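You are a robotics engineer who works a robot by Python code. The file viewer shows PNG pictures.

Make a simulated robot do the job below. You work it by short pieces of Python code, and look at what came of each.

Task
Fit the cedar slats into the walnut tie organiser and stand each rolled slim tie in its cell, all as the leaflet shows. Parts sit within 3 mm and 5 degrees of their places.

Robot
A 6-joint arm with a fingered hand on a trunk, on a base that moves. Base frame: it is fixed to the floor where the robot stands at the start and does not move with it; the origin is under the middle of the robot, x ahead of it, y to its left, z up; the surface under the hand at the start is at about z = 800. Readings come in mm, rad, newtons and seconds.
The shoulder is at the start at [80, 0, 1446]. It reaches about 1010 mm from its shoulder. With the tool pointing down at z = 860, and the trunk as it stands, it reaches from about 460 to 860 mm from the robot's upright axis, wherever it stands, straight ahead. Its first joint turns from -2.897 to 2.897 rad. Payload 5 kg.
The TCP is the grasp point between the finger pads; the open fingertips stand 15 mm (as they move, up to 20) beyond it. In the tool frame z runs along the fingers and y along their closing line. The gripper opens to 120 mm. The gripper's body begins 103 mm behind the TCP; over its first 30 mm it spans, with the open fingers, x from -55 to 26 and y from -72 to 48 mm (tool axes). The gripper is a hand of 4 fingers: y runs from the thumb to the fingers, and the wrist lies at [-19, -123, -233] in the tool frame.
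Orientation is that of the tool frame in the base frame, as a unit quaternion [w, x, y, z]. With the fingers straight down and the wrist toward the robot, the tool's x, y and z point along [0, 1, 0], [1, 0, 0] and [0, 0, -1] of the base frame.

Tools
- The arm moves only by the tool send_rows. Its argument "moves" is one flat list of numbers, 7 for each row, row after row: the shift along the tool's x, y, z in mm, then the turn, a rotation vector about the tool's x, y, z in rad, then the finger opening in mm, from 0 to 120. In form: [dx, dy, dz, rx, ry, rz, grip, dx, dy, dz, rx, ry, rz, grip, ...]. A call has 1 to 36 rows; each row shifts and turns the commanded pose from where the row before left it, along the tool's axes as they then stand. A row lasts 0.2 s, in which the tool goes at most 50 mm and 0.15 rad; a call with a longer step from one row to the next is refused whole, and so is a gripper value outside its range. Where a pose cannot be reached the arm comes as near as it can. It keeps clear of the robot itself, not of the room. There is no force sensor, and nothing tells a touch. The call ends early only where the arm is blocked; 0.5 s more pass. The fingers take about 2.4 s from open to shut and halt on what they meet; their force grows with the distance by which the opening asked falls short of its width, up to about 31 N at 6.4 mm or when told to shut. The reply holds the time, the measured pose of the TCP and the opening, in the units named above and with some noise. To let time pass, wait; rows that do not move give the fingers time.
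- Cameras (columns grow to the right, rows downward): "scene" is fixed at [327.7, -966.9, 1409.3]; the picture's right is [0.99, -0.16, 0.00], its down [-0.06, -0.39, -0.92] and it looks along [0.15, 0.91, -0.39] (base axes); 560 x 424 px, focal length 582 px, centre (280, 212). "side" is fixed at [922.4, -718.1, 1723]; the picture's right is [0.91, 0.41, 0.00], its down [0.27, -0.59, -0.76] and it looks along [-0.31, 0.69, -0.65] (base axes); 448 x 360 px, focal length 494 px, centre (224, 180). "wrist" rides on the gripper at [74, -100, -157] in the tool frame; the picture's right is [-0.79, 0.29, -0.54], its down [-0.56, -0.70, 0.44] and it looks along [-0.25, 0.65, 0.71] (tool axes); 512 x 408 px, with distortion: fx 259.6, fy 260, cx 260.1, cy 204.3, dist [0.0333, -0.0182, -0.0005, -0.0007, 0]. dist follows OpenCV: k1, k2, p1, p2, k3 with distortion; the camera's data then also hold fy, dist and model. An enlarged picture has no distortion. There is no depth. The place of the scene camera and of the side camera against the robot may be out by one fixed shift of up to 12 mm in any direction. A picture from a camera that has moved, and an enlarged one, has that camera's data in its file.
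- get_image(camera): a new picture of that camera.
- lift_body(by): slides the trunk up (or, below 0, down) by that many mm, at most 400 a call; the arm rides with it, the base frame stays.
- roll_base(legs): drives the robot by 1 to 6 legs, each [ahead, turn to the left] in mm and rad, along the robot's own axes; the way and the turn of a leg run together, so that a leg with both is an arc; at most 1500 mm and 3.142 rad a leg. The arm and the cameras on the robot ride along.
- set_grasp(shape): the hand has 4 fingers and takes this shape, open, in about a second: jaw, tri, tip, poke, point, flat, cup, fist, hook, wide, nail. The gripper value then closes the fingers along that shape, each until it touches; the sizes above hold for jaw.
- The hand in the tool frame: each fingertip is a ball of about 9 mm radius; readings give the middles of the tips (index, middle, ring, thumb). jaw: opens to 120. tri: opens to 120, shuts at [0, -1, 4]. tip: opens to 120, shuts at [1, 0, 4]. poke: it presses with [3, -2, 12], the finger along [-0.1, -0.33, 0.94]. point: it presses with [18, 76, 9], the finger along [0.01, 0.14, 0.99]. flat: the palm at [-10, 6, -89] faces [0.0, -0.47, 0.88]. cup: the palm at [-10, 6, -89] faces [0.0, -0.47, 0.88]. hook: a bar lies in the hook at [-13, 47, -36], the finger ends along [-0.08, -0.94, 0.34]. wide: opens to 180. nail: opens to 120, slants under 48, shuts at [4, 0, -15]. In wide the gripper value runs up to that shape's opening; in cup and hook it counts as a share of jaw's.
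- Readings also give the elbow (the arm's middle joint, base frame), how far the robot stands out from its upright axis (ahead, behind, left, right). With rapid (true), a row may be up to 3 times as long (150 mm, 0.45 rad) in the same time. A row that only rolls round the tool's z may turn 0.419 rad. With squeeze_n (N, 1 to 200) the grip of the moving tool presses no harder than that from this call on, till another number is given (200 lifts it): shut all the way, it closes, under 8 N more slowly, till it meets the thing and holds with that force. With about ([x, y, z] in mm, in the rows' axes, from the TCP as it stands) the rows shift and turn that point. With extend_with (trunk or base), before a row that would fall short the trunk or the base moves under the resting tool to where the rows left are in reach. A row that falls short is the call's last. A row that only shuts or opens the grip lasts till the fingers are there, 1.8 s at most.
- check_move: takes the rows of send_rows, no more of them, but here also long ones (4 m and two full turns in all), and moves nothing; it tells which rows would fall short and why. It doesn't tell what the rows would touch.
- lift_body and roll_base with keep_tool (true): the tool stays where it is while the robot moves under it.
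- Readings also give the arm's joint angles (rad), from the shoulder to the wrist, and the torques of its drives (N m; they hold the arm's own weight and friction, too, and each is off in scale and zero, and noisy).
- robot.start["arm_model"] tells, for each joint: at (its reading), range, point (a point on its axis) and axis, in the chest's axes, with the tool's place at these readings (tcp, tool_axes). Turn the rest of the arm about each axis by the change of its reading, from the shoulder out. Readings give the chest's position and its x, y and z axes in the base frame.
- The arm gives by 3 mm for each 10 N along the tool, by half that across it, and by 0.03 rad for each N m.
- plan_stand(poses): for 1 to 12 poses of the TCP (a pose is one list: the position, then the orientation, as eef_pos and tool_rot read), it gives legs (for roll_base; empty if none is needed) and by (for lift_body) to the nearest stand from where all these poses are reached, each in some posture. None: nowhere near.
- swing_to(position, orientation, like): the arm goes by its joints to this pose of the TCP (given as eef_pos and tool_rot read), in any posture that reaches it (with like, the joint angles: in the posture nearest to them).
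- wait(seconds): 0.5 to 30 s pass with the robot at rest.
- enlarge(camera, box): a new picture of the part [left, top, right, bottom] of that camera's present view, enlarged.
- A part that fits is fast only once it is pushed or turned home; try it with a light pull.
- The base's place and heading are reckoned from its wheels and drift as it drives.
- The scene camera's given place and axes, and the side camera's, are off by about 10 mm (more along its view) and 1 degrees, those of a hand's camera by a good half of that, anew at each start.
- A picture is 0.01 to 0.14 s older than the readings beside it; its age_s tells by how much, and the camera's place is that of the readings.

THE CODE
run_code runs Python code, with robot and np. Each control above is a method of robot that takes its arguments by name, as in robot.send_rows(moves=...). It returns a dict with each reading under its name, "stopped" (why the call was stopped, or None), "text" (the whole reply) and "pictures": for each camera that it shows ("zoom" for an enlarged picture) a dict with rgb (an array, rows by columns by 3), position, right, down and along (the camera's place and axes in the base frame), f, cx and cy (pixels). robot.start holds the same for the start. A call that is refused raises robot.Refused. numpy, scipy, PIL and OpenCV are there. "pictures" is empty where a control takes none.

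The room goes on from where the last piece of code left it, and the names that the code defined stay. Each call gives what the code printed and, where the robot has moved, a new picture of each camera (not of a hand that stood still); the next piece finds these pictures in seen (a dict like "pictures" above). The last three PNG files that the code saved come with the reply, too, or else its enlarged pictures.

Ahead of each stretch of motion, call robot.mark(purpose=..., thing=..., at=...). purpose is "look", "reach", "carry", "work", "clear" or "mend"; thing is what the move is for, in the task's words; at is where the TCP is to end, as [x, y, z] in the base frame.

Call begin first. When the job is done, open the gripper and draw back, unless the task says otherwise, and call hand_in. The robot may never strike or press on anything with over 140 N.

Request:
begin()

```text
The code runs in /workdir/runs/start0.
time_s: 0.0
eef_pos: [539.9, 467.2, 1104.4]
tool_rot: [0.0, 0.707, 0.707, 0.0]
gripper_width: 119.9
shape: jaw
fingertips: [[8.5, 67.4, 4.4], [-14.6, 68.6, 4.8], [-35.6, 69.7, 0.0], [0.3, -69.0, 1.7]]
joint angles: [-0.925, 0.651, 0.0, 1.627, -0.518, -1.817, 0.677]
joint torques: [-1.95, 25.77, -1.22, 10.67, -0.79, 1.48, 0.43]
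elbow: [246.2, 221.7, 1145.2]
trunk travel left (down, up): [-725.0, 115.0]
robot x, y, heading: [2.0, -0.9, -0.001]
stands out: [632.0, 296.0, 559.0, 338.0]
chest position: [0.7, -0.3, 1445.5]
chest axes: [[1.0, 0.0, -0.0001], [0.0, 1.0, -0.0002], [0.0001, 0.0002, 1.0]]
at 0 s; pictures: scene, wrist, side
```

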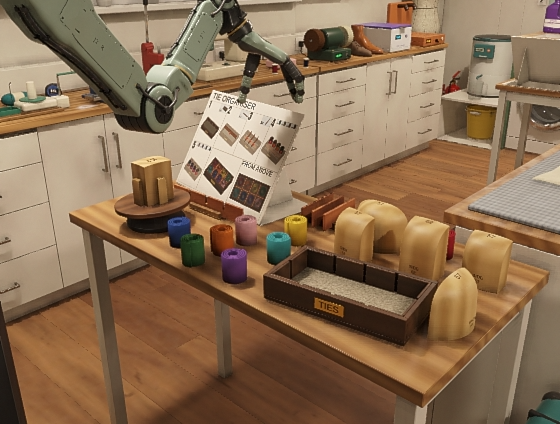

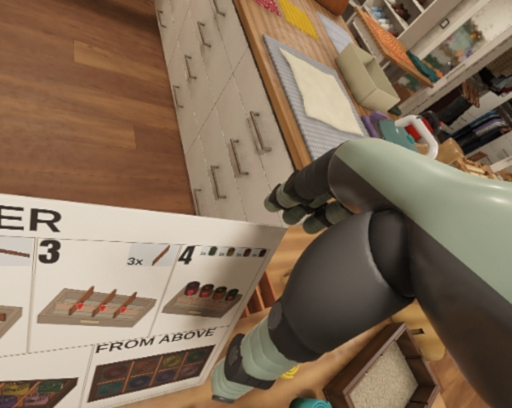

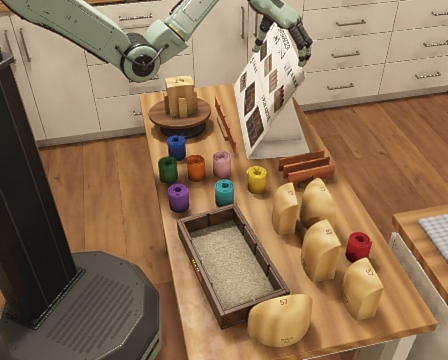

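```python
from PIL import Image
import json
print(robot.start.keys())
print(robot.start['arm_model'])
def sv(p,name,scale=1):
    im=Image.fromarray(p['rgb'])
    if scale!=1: im=im.resize((int(im.width*scale),int(im.height*scale)),Image.LANCZOS)
    im.save(name)
z=robot.enlarge(camera='scene',box=[170,85,310,230])
print({k:(v if k!='rgb' else v.shape) for k,v in z['pictures']['zoom'].items()})
sv(z['pictures']['zoom'],'a.png')
z=robot.enlarge(camera='wrist',box=[0,190,290,408])
sv(z['pictures']['zoom'],'b.png')
for c,p in robot.start['pictures'].items(): print(c,{k:(v if k!='rgb' else v.shape) for k,v in p.items()})
```

```text
dict_keys(['stopped', 'text', 'time_s', 'eef_pos', 'tool_rot', 'gripper_width', 'shape', 'fingertips', 'joint angles', 'joint torques', 'elbow', 'trunk travel left (down, up)', 'robot x, y, heading', 'stands out', 'chest position', 'chest axes', 'pictures', 'arm_model'])
{'at': [-0.92537, 0.65136, 0.0, 1.62682, -0.51801, -1.81741, 0.67719], 'range': [[-2.86234, 2.86234], [-1.15192, 2.16421], [0.0, 0.0], [0.03491, 2.56563], [-2.86234, 2.86234], [-2.00713, 2.00713], [-3.00197, 3.00197]], 'point': [[79.9, -0.3, 105.1], [79.9, -0.2, 0.1], [124.4, 58.9, -97.0], [246.9, 221.5, -300.2], [311.8, 307.7, -258.9], [417.4, 448.0, -108.7], [459.5, 448.0, -164.6]], 'axis': [[0.0001, 0.0002, -1.0], [0.7988, -0.6016, 0.0], [0.0, 0.0, 0.0], [0.7988, -0.6016, 0.0], [0.4572, 0.607, 0.65], [0.5004, -0.7798, 0.3763], [0.6014, 0.0004, -0.7989]], 'slides': [False, False, False, False, False, False, False], 'tcp': [540.3, 467.5, -341.7], 'tool_axes': [[0.0003, 1.0, 0.0007], [1.0, -0.0003, -0.0005], [-0.0005, 0.0007, -1.0]]}
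{'position': array([ 327.7, -966.9, 1409.3]), 'right': array([ 0.9872, -0.1596,  0.    ]), 'down': array([-0.0625, -0.387 , -0.92  ]), 'along': array([ 0.1468,  0.9082, -0.392 ]), 'f': 1703.2, 'cx': 397.0, 'cy': 371.4, 'age_s': 0.099, 'rgb': (424, 560, 3)}
scene {'position': array([ 327.7, -966.9, 1409.3]), 'right': array([ 0.9872, -0.1596,  0.    ]), 'down': array([-0.0625, -0.387 , -0.92  ]), 'along': array([ 0.1468,  0.9082, -0.392 ]), 'f': 582.5, 'cx': 280.0, 'cy': 212.0, 'age_s': 0.099, 'rgb': (424, 560, 3)}
wrist {'position': array([ 439. ,  541.1, 1262.5]), 'right': array([ 0.2889, -0.7893,  0.5418]), 'down': array([-0.7014, -0.5597, -0.4415]), 'along': array([ 0.6517, -0.2525, -0.7153]), 'f': 259.6, 'cx': 260.1, 'cy': 204.3, 'fy': 260.0, 'dist': array([ 0.0333, -0.0182, -0.0005, -0.0007,  0.    ]), 'model': 'radial', 'age_s': 0.027, 'rgb': (408, 512, 3)}
side {'position': array([ 922.4, -718.1, 1723. ]), 'right': array([0.9114, 0.4114, 0.    ]), 'down': array([ 0.2675, -0.5926, -0.7598]), 'along': array([-0.3126,  0.6925, -0.6501]), 'f': 494.5, 'cx': 224.0, 'cy': 180.0, 'age_s': 0.051, 'rgb': (360, 448, 3)}
at 0 s; pictures: a.png, b.png
```

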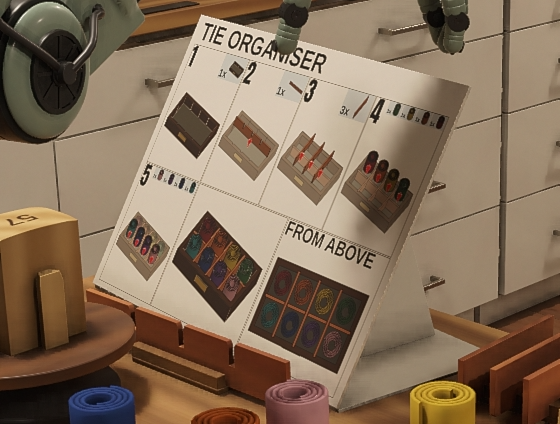

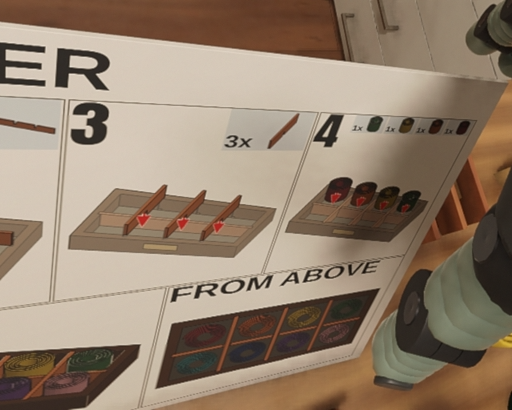

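```python
def zoom(cam,box,name=None,scale=1):
    z=robot.enlarge(camera=cam,box=box)['pictures']['zoom']
    if name: sv(z,name,scale)
    return z
zoom('scene',[225,160,290,222],'a.png',2)
zoom('wrist',[80,325,220,408],'b.png',2)
zoom('scene',[178,150,248,215],'c.png',2)
```

```text
at 0 s; pictures: a.png, b.png, c.png
```

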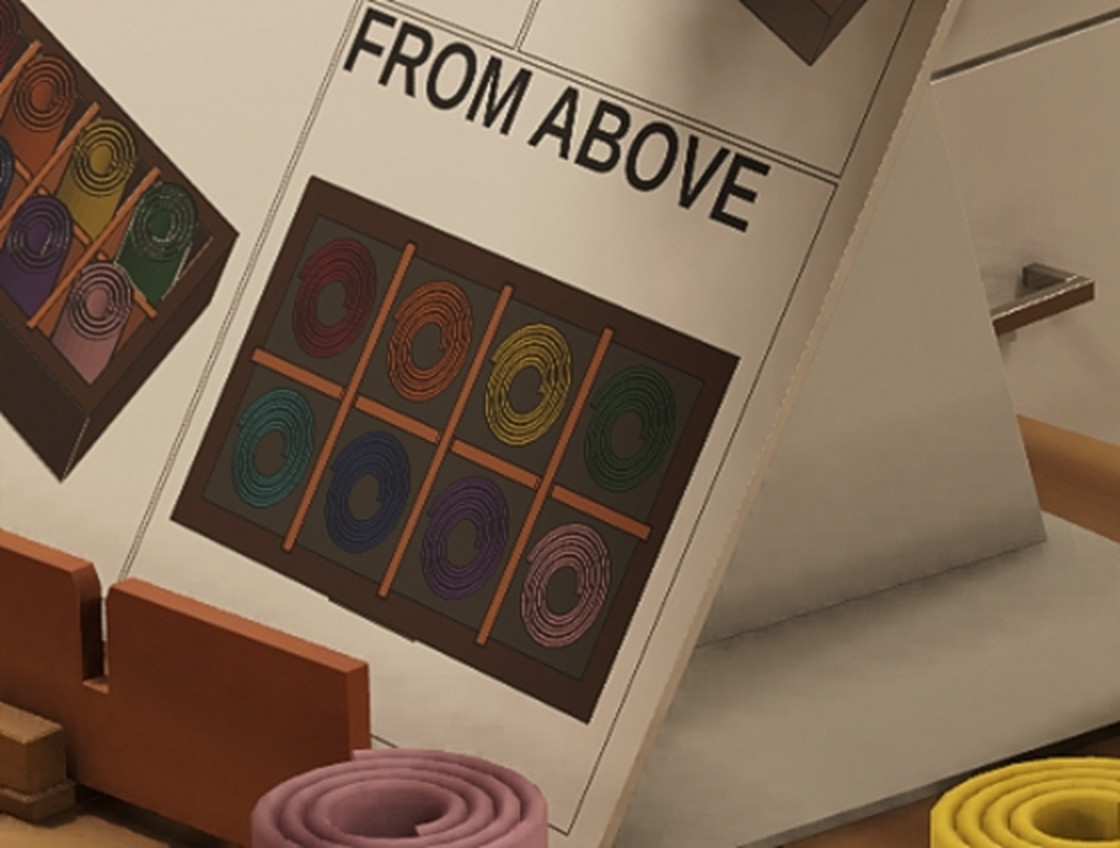

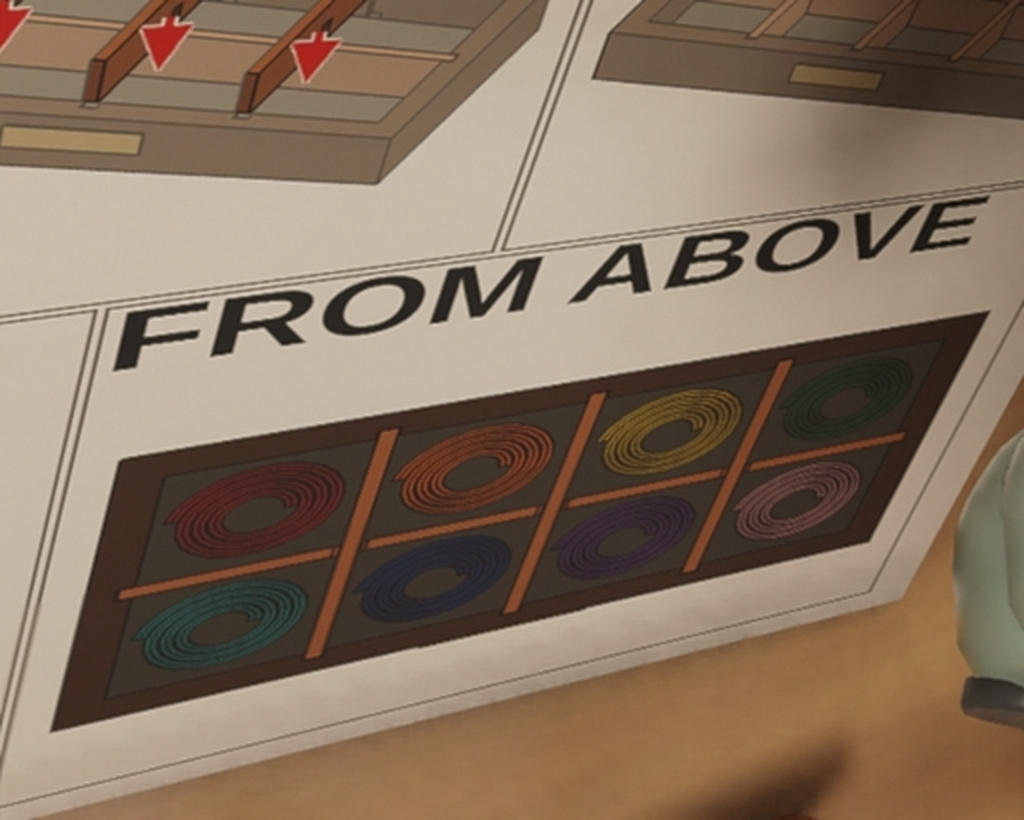

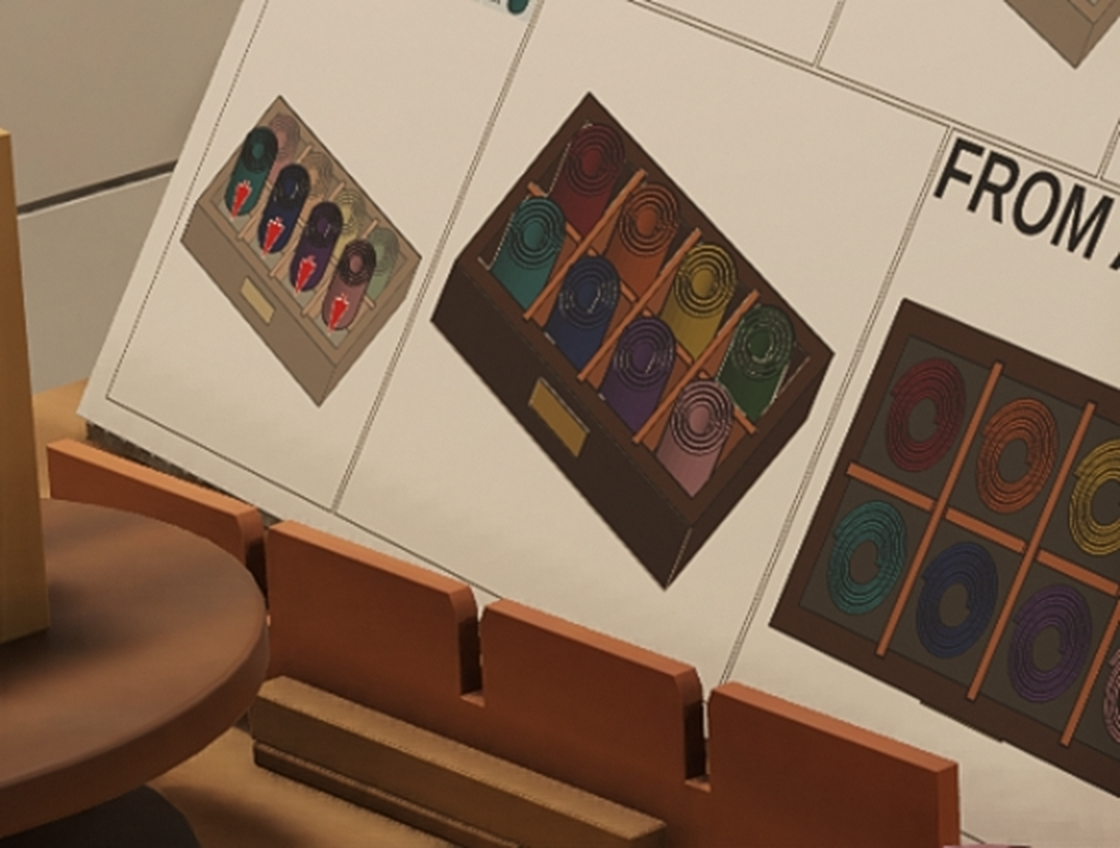

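```python
zoom('scene',[195,90,265,160],'a.png',2)
zoom('wrist',[155,235,275,325],'b.png',2)
zoom('wrist',[20,235,170,345],'c.png',2)
```

```text
at 0 s; pictures: a.png, b.png, c.png
```

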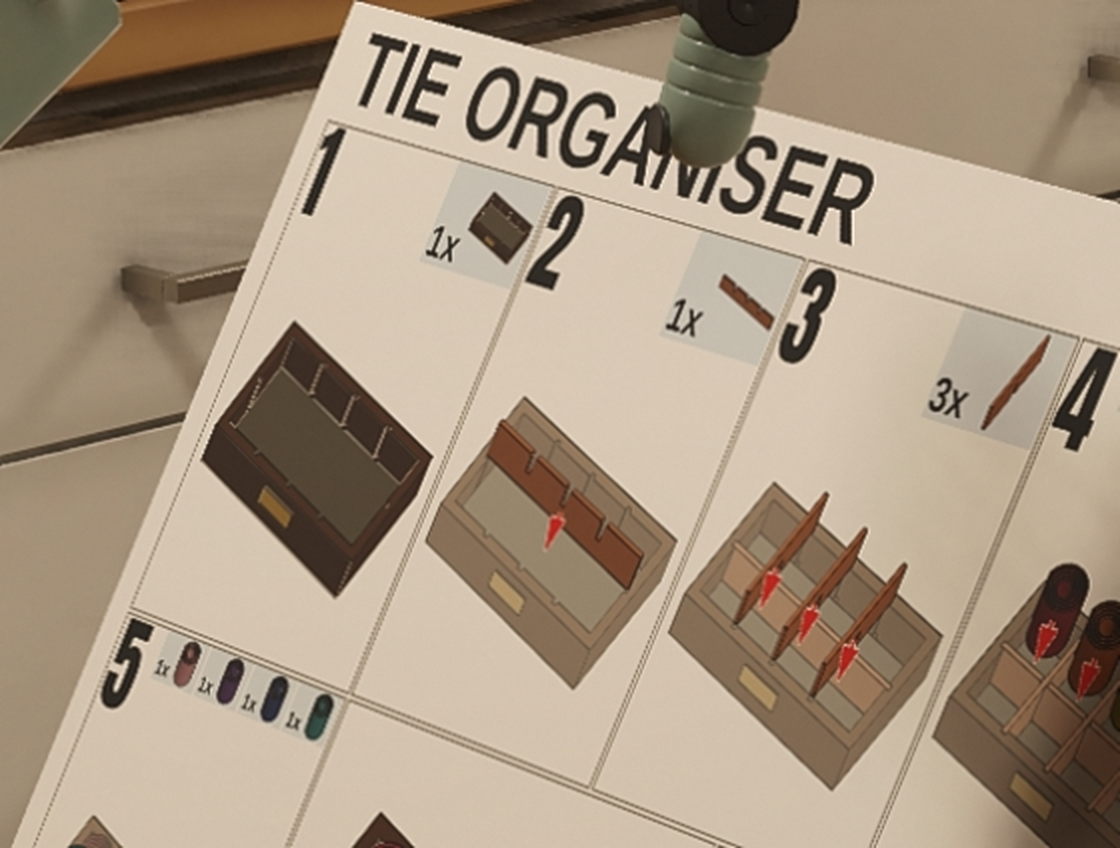

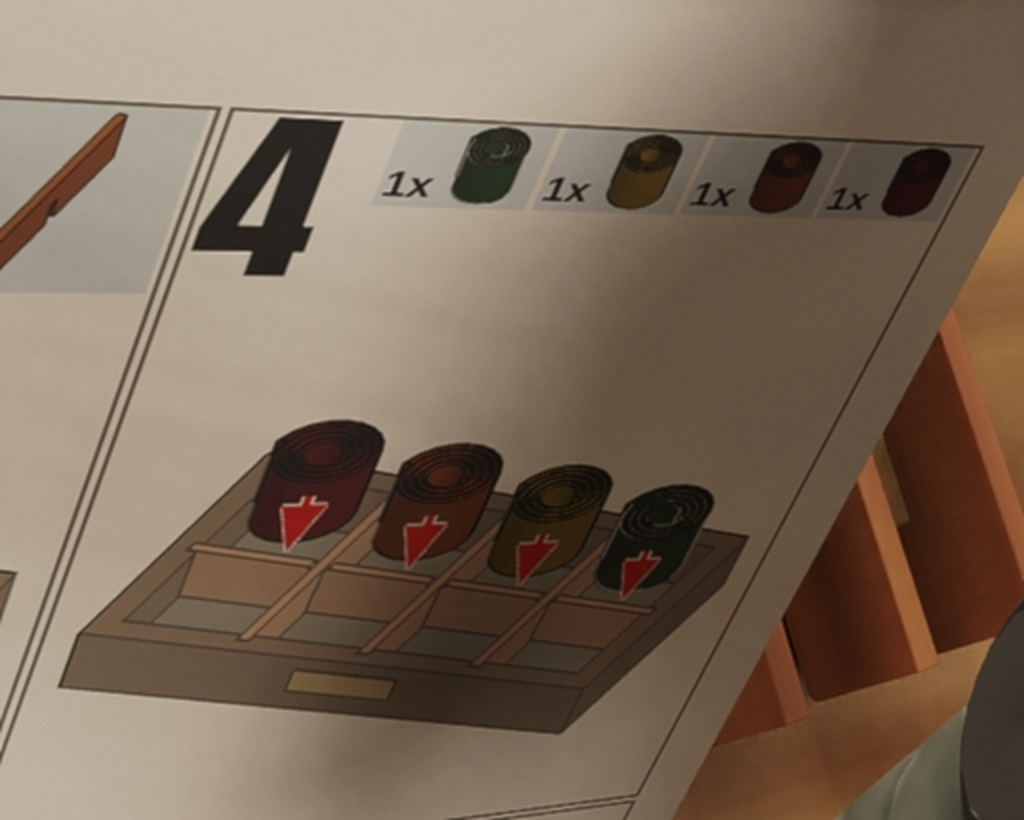

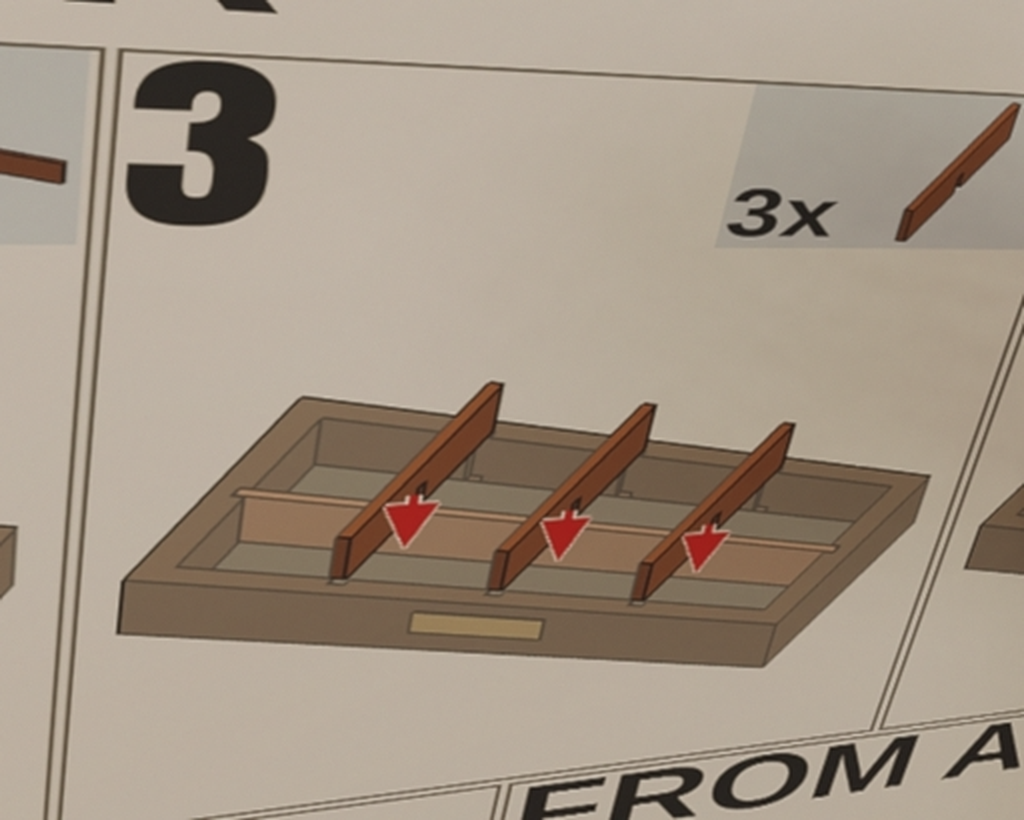

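```python
zoom('scene',[255,225,445,365],'a.png',2)
zoom('scene',[155,170,375,300],'b.png',2)
zoom('side',[140,90,350,250],'c.png',2)
```

```text
at 0 s; pictures: a.png, b.png, c.png
```

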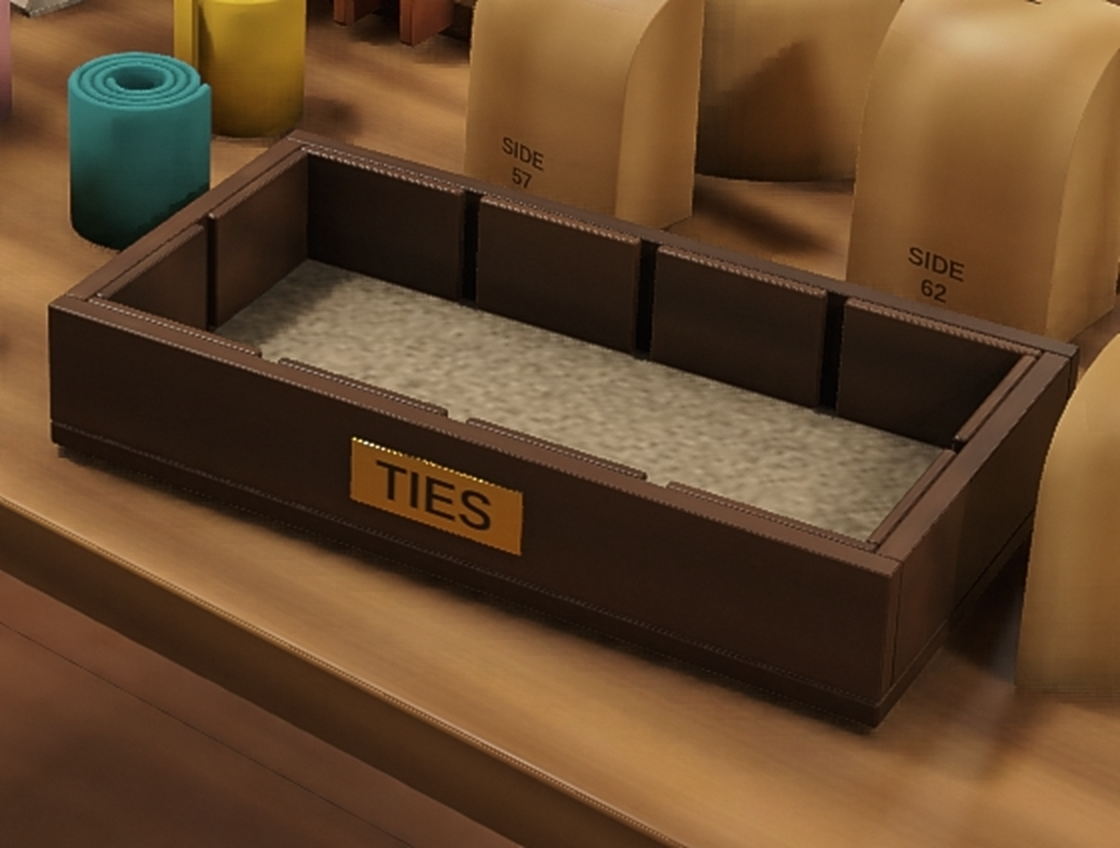

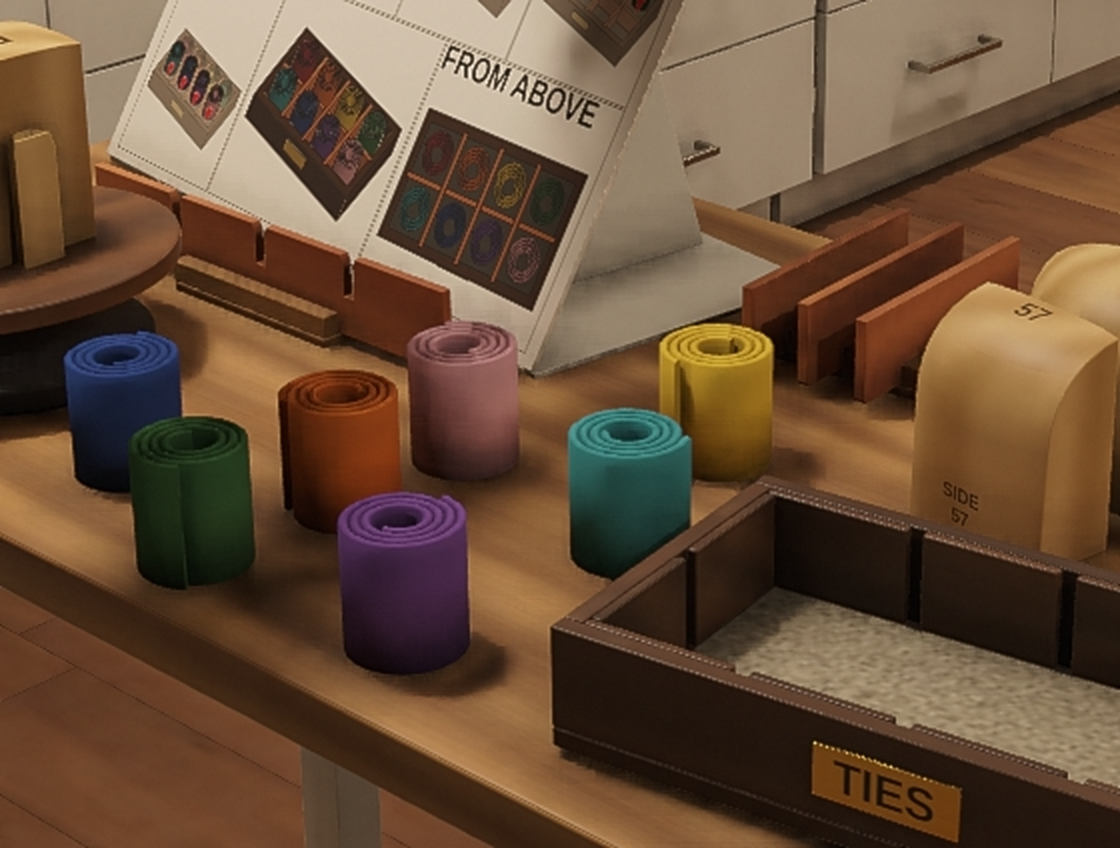

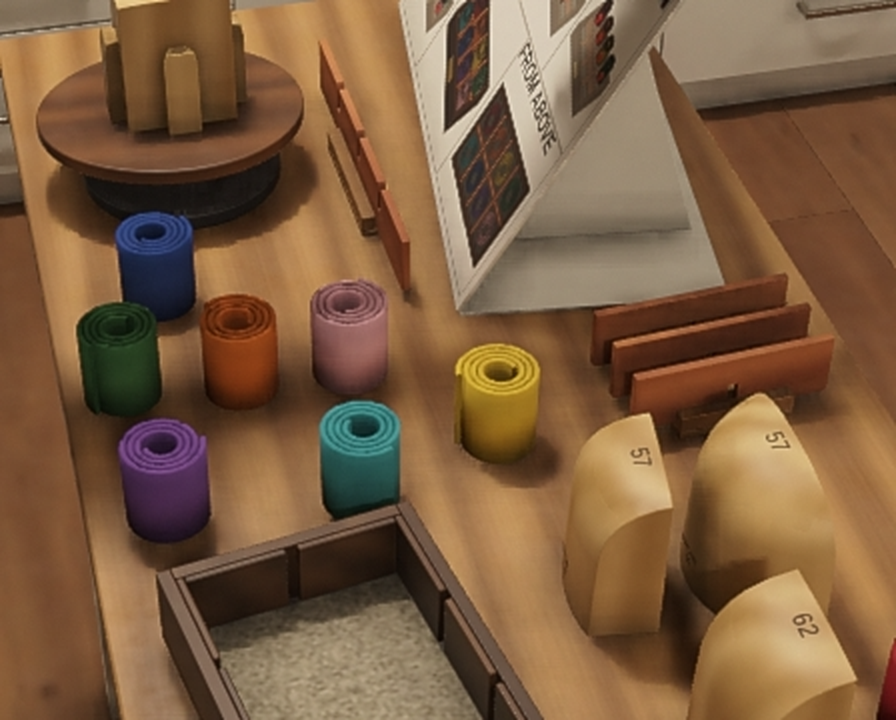

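```python
S={}
S['box_side']=zoom('side',[165,195,300,335],'a.png',2.5)
S['short_side']=zoom('side',[270,140,345,200],'b.png',2)
S['long_side']=zoom('side',[190,90,265,160],'c.png',2)
```

```text
at 0 s; pictures: a.png, b.png, c.png
```

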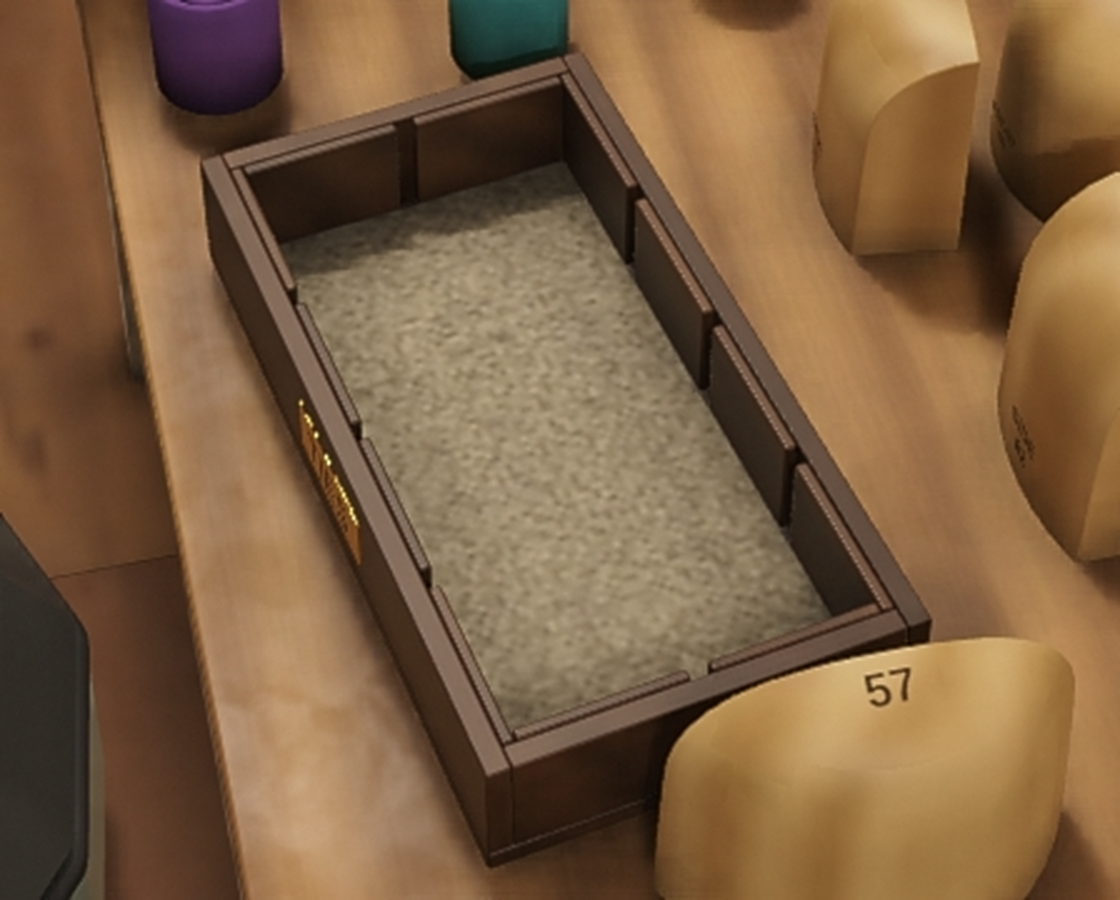

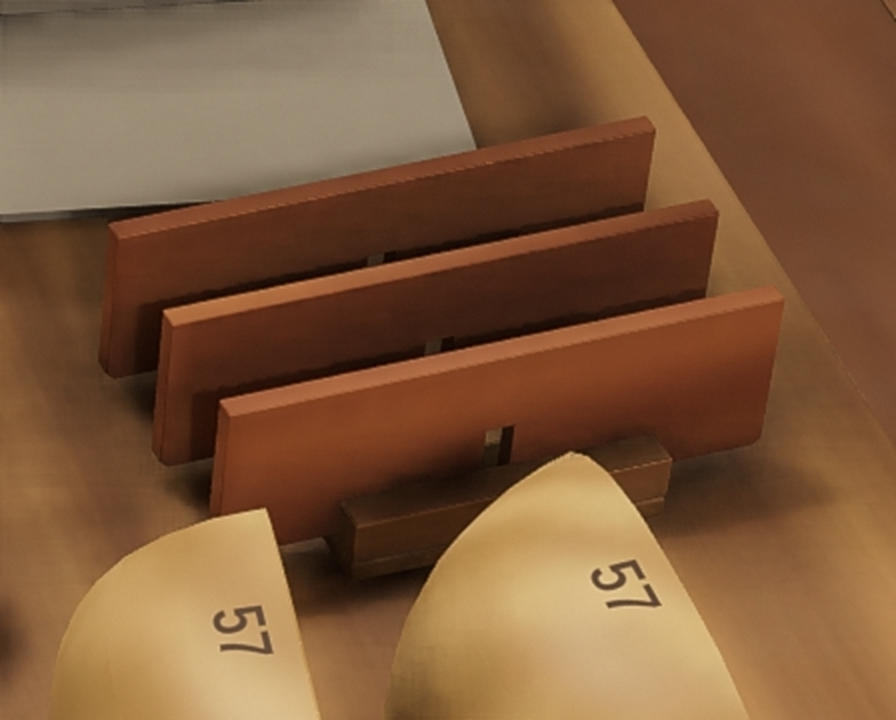

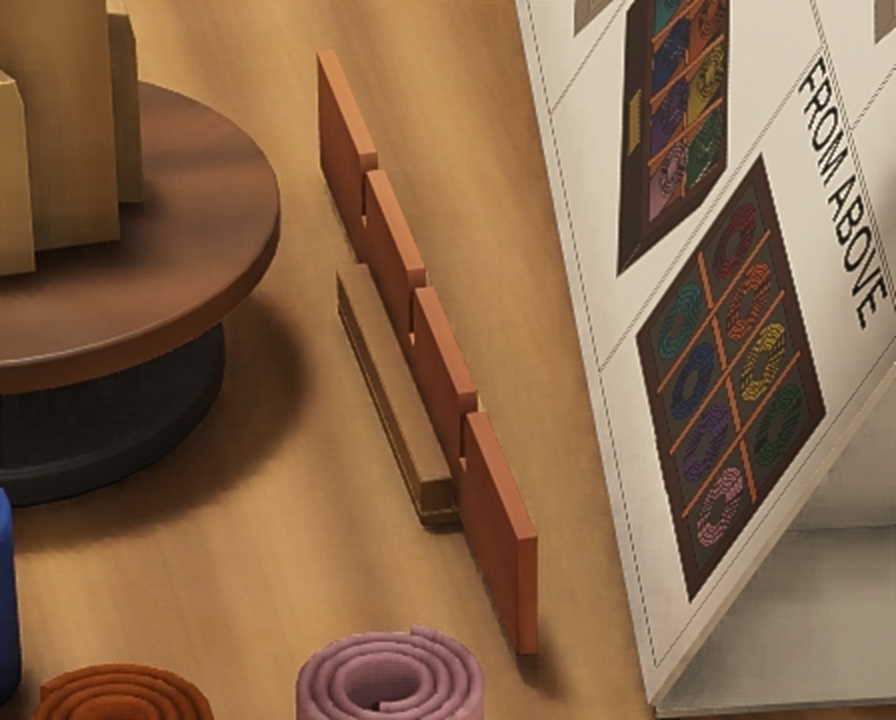

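```python
S['short_scene']=zoom('scene',[290,180,380,250],'a.png',2)
S['long_scene']=zoom('scene',[165,170,258,240],'b.png',2)
S['red_side']=zoom('side',[240,170,400,360],'c.png',2.5)
```

```text
at 0 s; pictures: a.png, b.png, c.png
```

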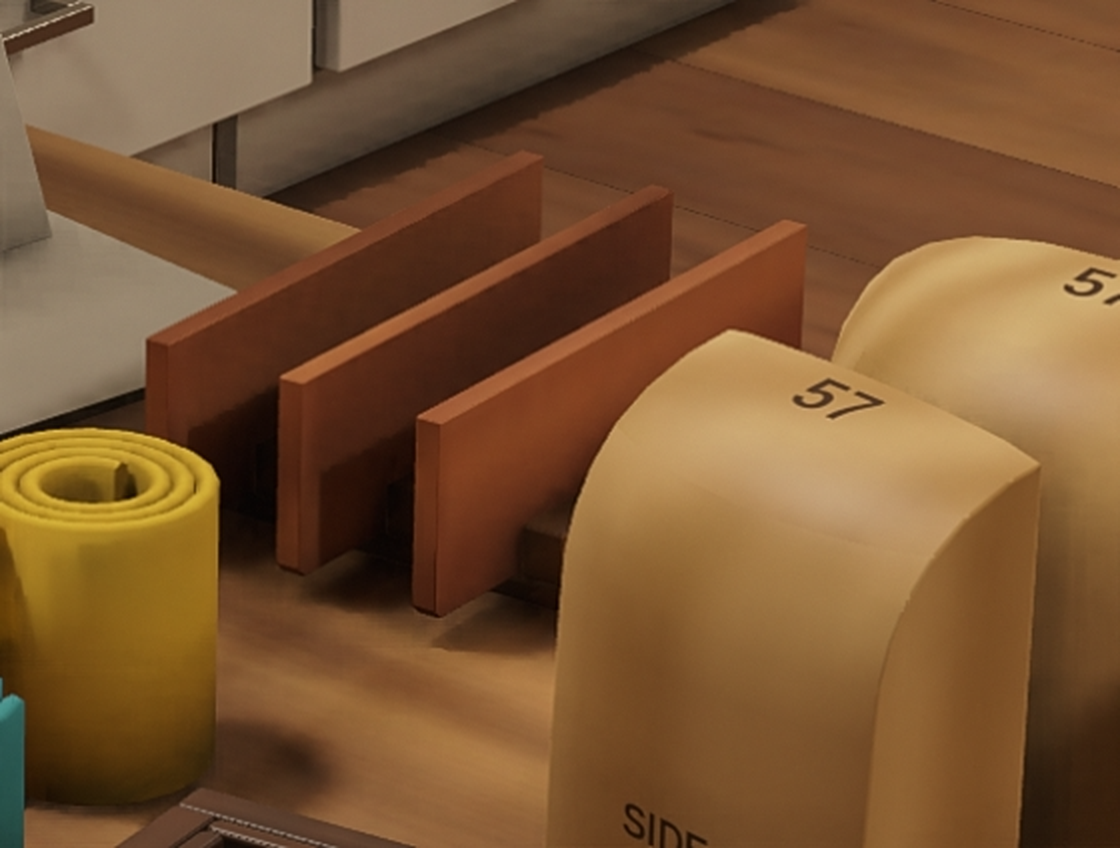

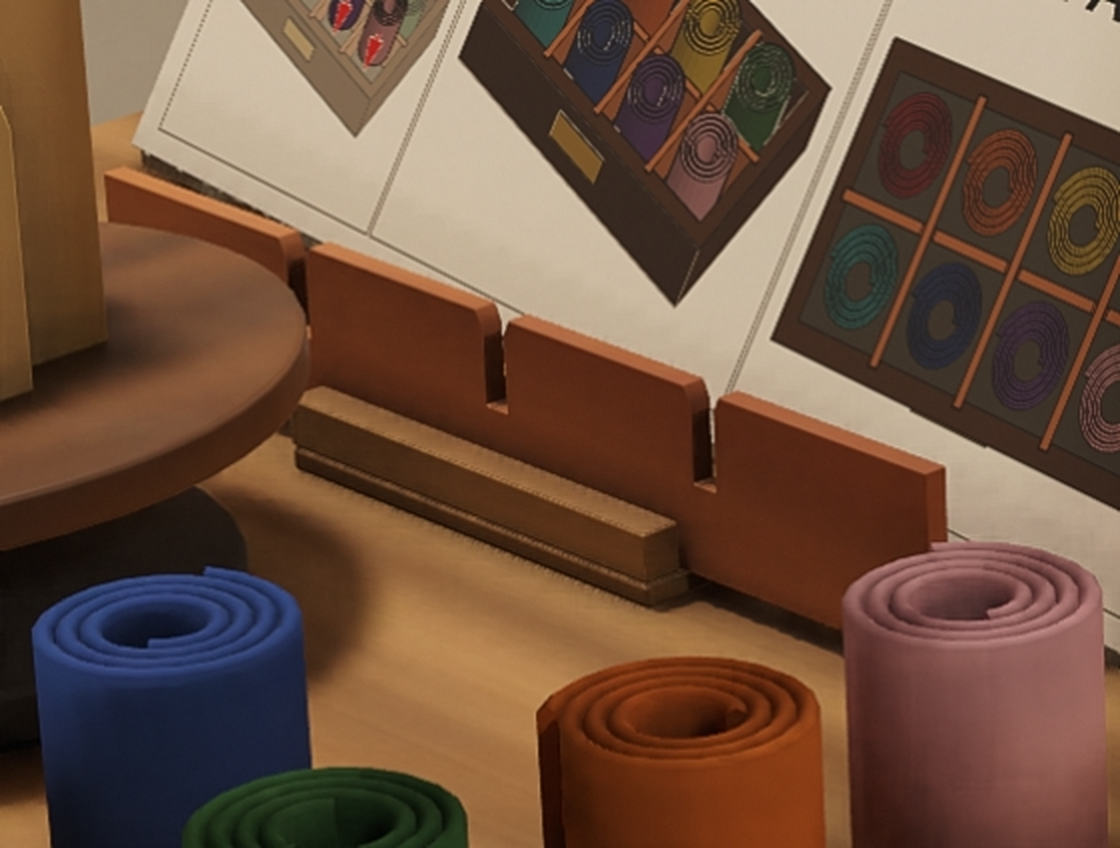

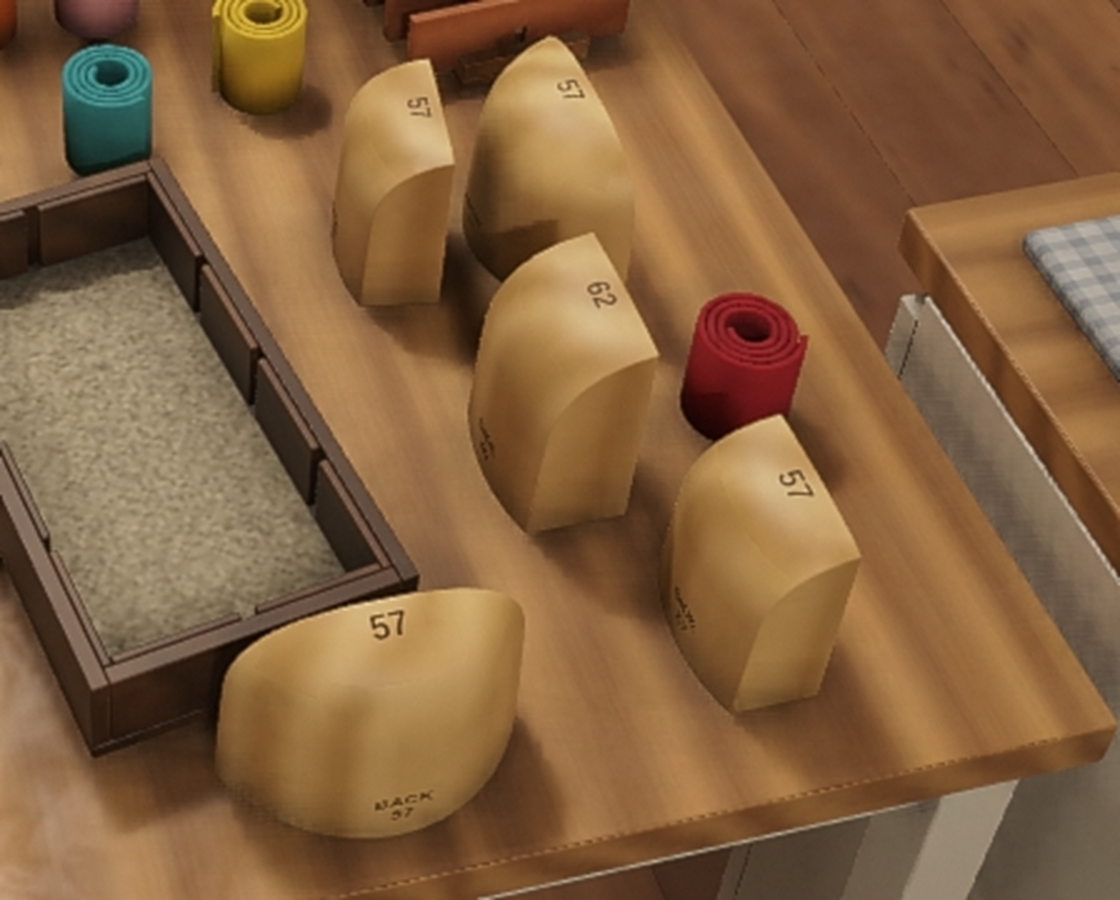

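```python
import cv2
from scipy.spatial.transform import Rotation as Rot
from scipy.optimize import least_squares
np.set_printoptions(precision=2,suppress=True,linewidth=160)
S['box_scene']=zoom('scene',[255,225,445,365])
S['ties_scene']=zoom('scene',[155,170,375,300])
S['ties_side']=zoom('side',[140,90,350,250])
def camR(p): return np.array([p['right'],p['down'],p['along']]).T
def ray(p,uv,scale=1):
    u,v=np.array(uv,float)/scale
    d=camR(p)@np.array([(u-p['cx'])/p['f'],(v-p['cy'])/p.get('fy',p['f']),1]); return np.array(p['position'],float),d/np.linalg.norm(d)
def tri(rs):
    A=sum(np.eye(3)-np.outer(d,d) for o,d in rs); b=sum((np.eye(3)-np.outer(d,d))@o for o,d in rs)
    X=np.linalg.solve(A,b); return X,[np.linalg.norm(np.cross(X-o,d)) for o,d in rs]
C={}
def add(n,a,ua,sa,b,ub,sb):
    C[n]=(a,np.array(ua)/sa,b,np.array(ub)/sb)
    X,e=tri([ray(S[a],ua,sa),ray(S[b],ub,sb)]); print(n,X,np.array(e))
for n,a,b in [('A00',(164,346),(118,238)),('A01',(147,340),(108,224)),('A10',(543,157),(656,129)),('A11',(526,151),(646,116)),
 ('B00',(300,383),(173,324)),('B01',(279,377),(163,310)),('B10',(672,191),(718,212)),('B11',(654,185),(709,199)),
 ('C00',(440,423),(230,416)),('C01',(416,416),(219,401)),('C10',(806,226),(784,299)),('C11',(787,219),(775,286)),('Bb',(298,573),(165,465))]:
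    add(n,'short_scene',a,2,'short_side',b,2)
for n,a,b in [('L00',(927,475),(518,540)),('L10',(945,467),(537,537)),('L01',(106,175),(317,53)),('L11',(124,167),(332,50))]:
    add(n,'long_scene',a,2,'long_side',b,2)
for n,a,b in [('bFL',(49,303),(201,160)),('bBL',(297,130),(581,53)),('bBR',(1078,347),(931,621)),('bFR',(893,570),(487,775)),('bFRb',(879,727),(490,866)),('bflBL',(308,258),(563,162))]:
    add(n,'box_scene',a,2,'box_side',b,2.5)
for n,a,b in [('blue',(121,354),(154,232)),('green',(190,439),(117,324)),('orange',(340,391),(239,315)),('pink',(463,342),(349,300)),('purple',(402,516),(163,443)),('teal',(628,431),(361,425)),('yellow',(717,345),(499,367))]:
    add(n,'ties_scene',a,2,'ties_side',b,2)
```

```text
A00 [604.16 381.69 831.96] [0.98 0.98]
A01 [600.74 384.31 832.83] [0.57 0.57]
A10 [711.37 481.11 830.05] [1.02 1.02]
A11 [707.97 484.03 830.78] [0.8 0.8]
B00 [627.61 354.1  833.35] [1.11 1.11]
B01 [623.85 357.8  833.52] [0.98 0.98]
B10 [734.33 453.98 830.69] [1.24 1.24]
B11 [731.08 457.62 831.  ] [1.15 1.15]
C00 [651.09 326.29 834.29] [1.38 1.38]
C01 [647.   330.35 834.4 ] [1.39 1.39]
C10 [757.69 426.91 831.21] [1.54 1.54]
C11 [754.44 430.58 831.57] [1.62 1.62]
Bb [628.72 355.38 788.89] [1.46 1.46]
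L00 [450.65 403.15 832.43] [0.09 0.09]
L10 [454.97 407.26 832.2 ] [0.01 0.01]
L01 [276.19 636.6  826.31] [1.5 1.5]
L11 [280.5  639.38 827.05] [1.48 1.48]
bFL [456.08  27.65 848.06] [1.22 1.22]
bBL [564.75 147.22 844.87] [1.56 1.56]
bBR [781.37 -61.37 849.63] [4.06 4.06]
bFR [ 672.88 -181.53  855.42] [3.35 3.35]
bFRb [ 673.39 -180.2   801.  ] [2.59 2.59]
bflBL [565.85 127.61 801.51] [1.82 1.82]
blue [291.56 328.13 843.42] [0.44 0.44]
green [321.54 221.72 847.18] [0.33 0.33]
orange [390.1  266.25 845.07] [0.34 0.34]
pink [451.11 310.74 845.84] [0.35 0.35]
purple [406.79 127.77 849.22] [0.43 0.43]
teal [511.99 194.71 848.62] [0.43 0.43]
yellow [569.09 287.34 845.56] [0.37 0.37]
at 0 s; pictures: 019_zoom.png, 020_zoom.png, 021_zoom.png
```

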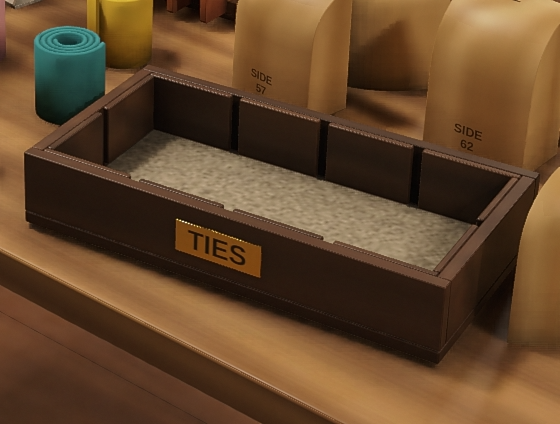

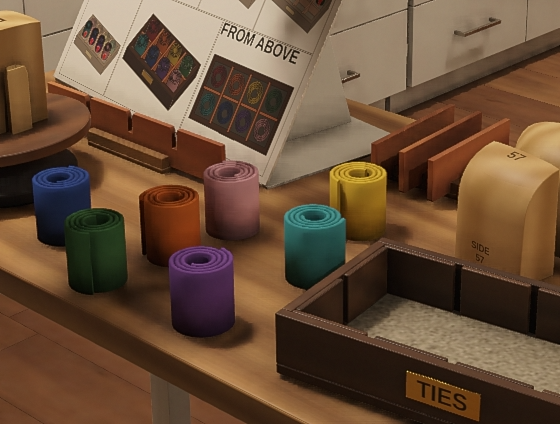

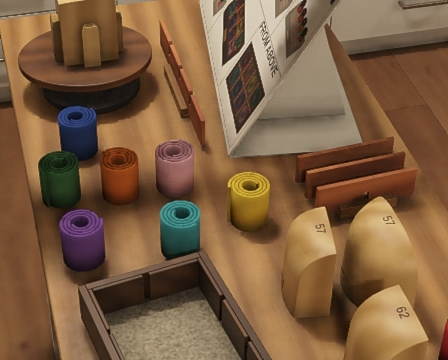

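```python
def q2R(q): return Rot.from_quat([q[1],q[2],q[3],q[0]]).as_matrix()
def R2q(R):
    x,y,z,w=Rot.from_matrix(R).as_quat(); return [w,x,y,z]
def proj(p,X):
    c=(np.atleast_2d(X)-np.array(p['position']))@camR(p)
    return np.c_[p['cx']+p['f']*c[:,0]/c[:,2],p['cy']+p.get('fy',p['f'])*c[:,1]/c[:,2]]
st=robot.start
tips=np.array(st['eef_pos'])+np.array(st['fingertips'])@q2R(st['tool_rot']).T
print(tips)
from PIL import ImageDraw
def ov(p,name,pts=None,lines=None,scale=2,col=(255,0,0),r=3):
    im=Image.fromarray(p['rgb']).resize((int(p['rgb'].shape[1]*scale),int(p['rgb'].shape[0]*scale)),Image.LANCZOS)
    d=ImageDraw.Draw(im)
    if pts is not None:
        for u,v in proj(p,pts)*scale: d.ellipse([u-r,v-r,u+r,v+r],outline=col)
    if lines is not None:
        for L in lines:
            d.line([tuple(x) for x in proj(p,np.array(L))*scale],fill=col,width=1)
    im.save(name)
S['hand0_scene']=zoom('scene',[190,0,330,115]); ov(S['hand0_scene'],'a.png',tips)
S['hand0_side']=zoom('side',[225,0,325,80]); ov(S['hand0_side'],'b.png',tips)
sv(st['pictures']['wrist'],'c.png',2)
```

```text
[[ 607.3  475.7 1100. ]
 [ 608.5  452.6 1099.6]
 [ 609.6  431.6 1104.4]
 [ 470.9  467.5 1102.7]]
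at 0 s; pictures: a.png, b.png, c.png
```

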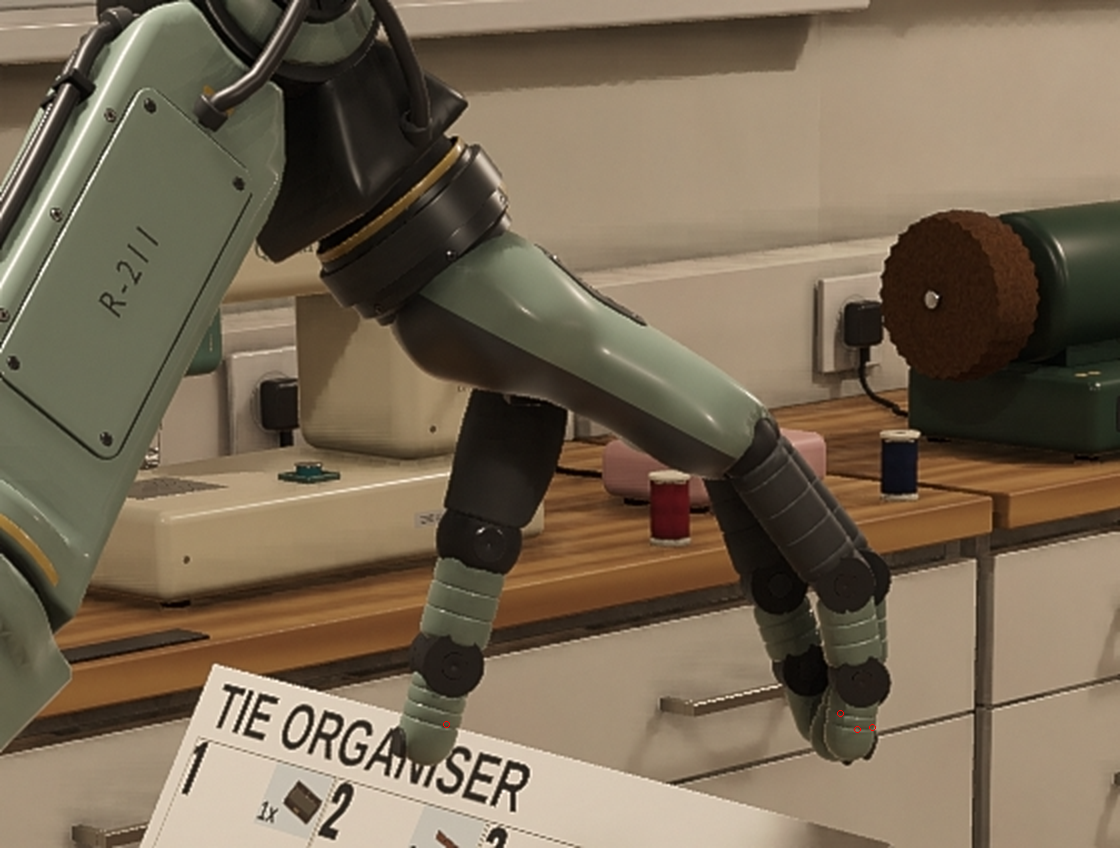

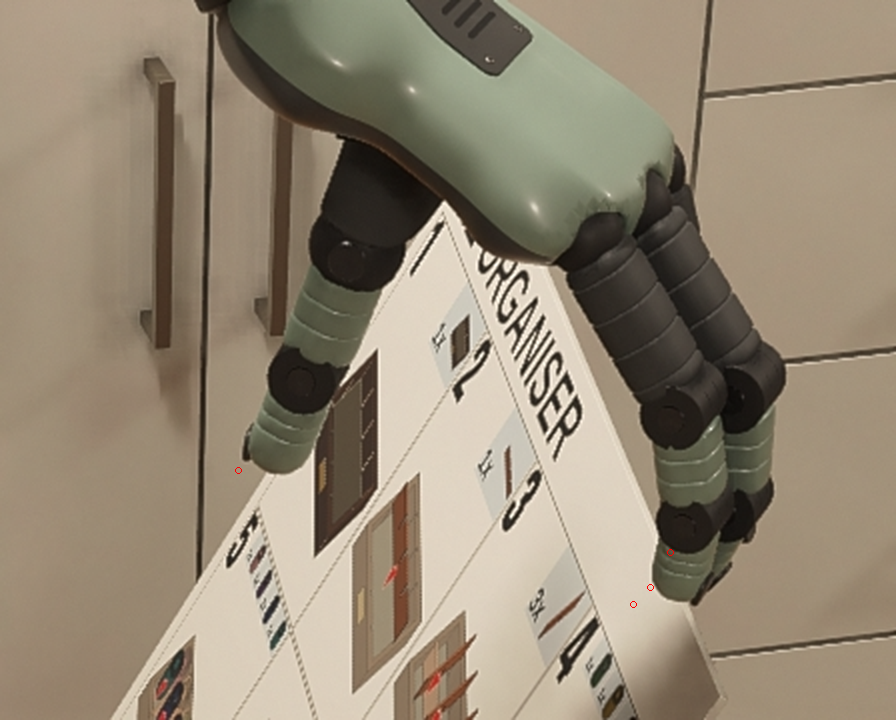

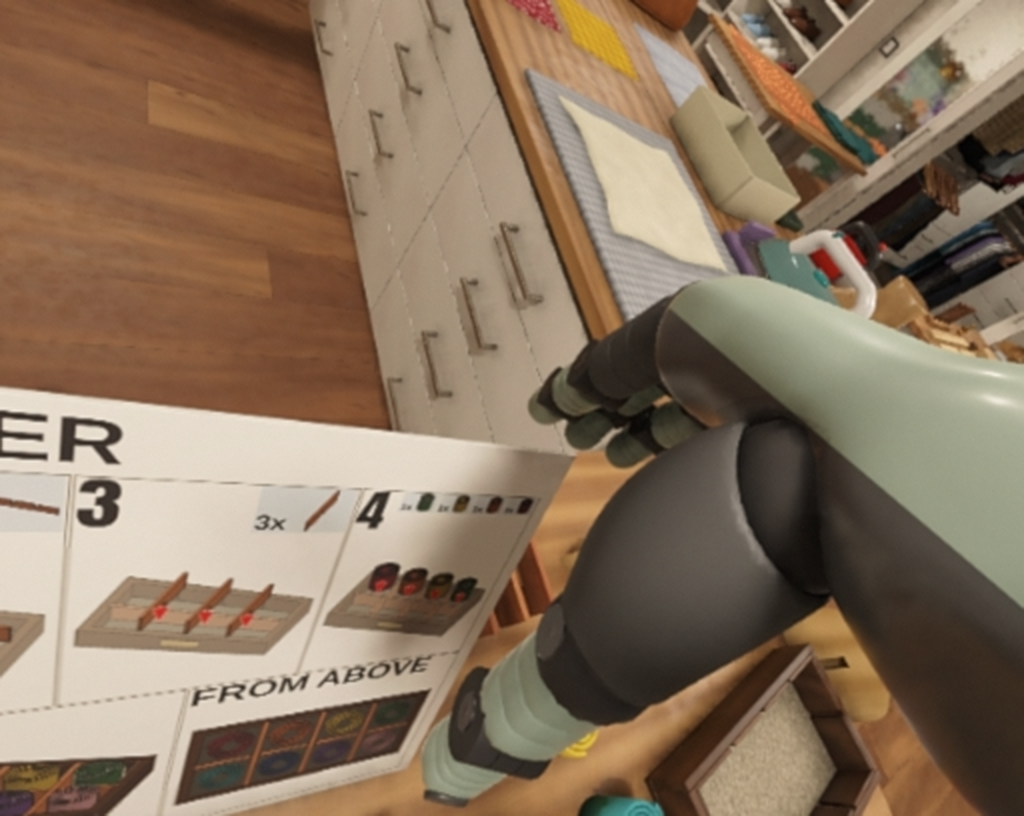

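```python
S['w0_box']=zoom('wrist',[310,305,450,408],'a.png',2)
S['w0_leaf']=zoom('wrist',[190,190,330,340],'b.png',2)
S['leaf_side']=zoom('side',[220,10,330,170],'c.png',2.5)
for k in ['w0_box','w0_leaf']: print({a:b for a,b in S[k].items() if a!='rgb'})
```

```text
{'position': array([ 439. ,  541.1, 1262.5]), 'right': array([ 0.29, -0.79,  0.54]), 'down': array([-0.7 , -0.56, -0.44]), 'along': array([ 0.65, -0.25, -0.72]), 'f': 960.6, 'cx': -182.7, 'cy': -351.0, 'age_s': 0.027}
{'position': array([ 439. ,  541.1, 1262.5]), 'right': array([ 0.29, -0.79,  0.54]), 'down': array([-0.7 , -0.56, -0.44]), 'along': array([ 0.65, -0.25, -0.72]), 'f': 714.6, 'cx': 256.1, 'cy': 39.1, 'age_s': 0.027}
at 0 s; pictures: a.png, b.png, c.png
```

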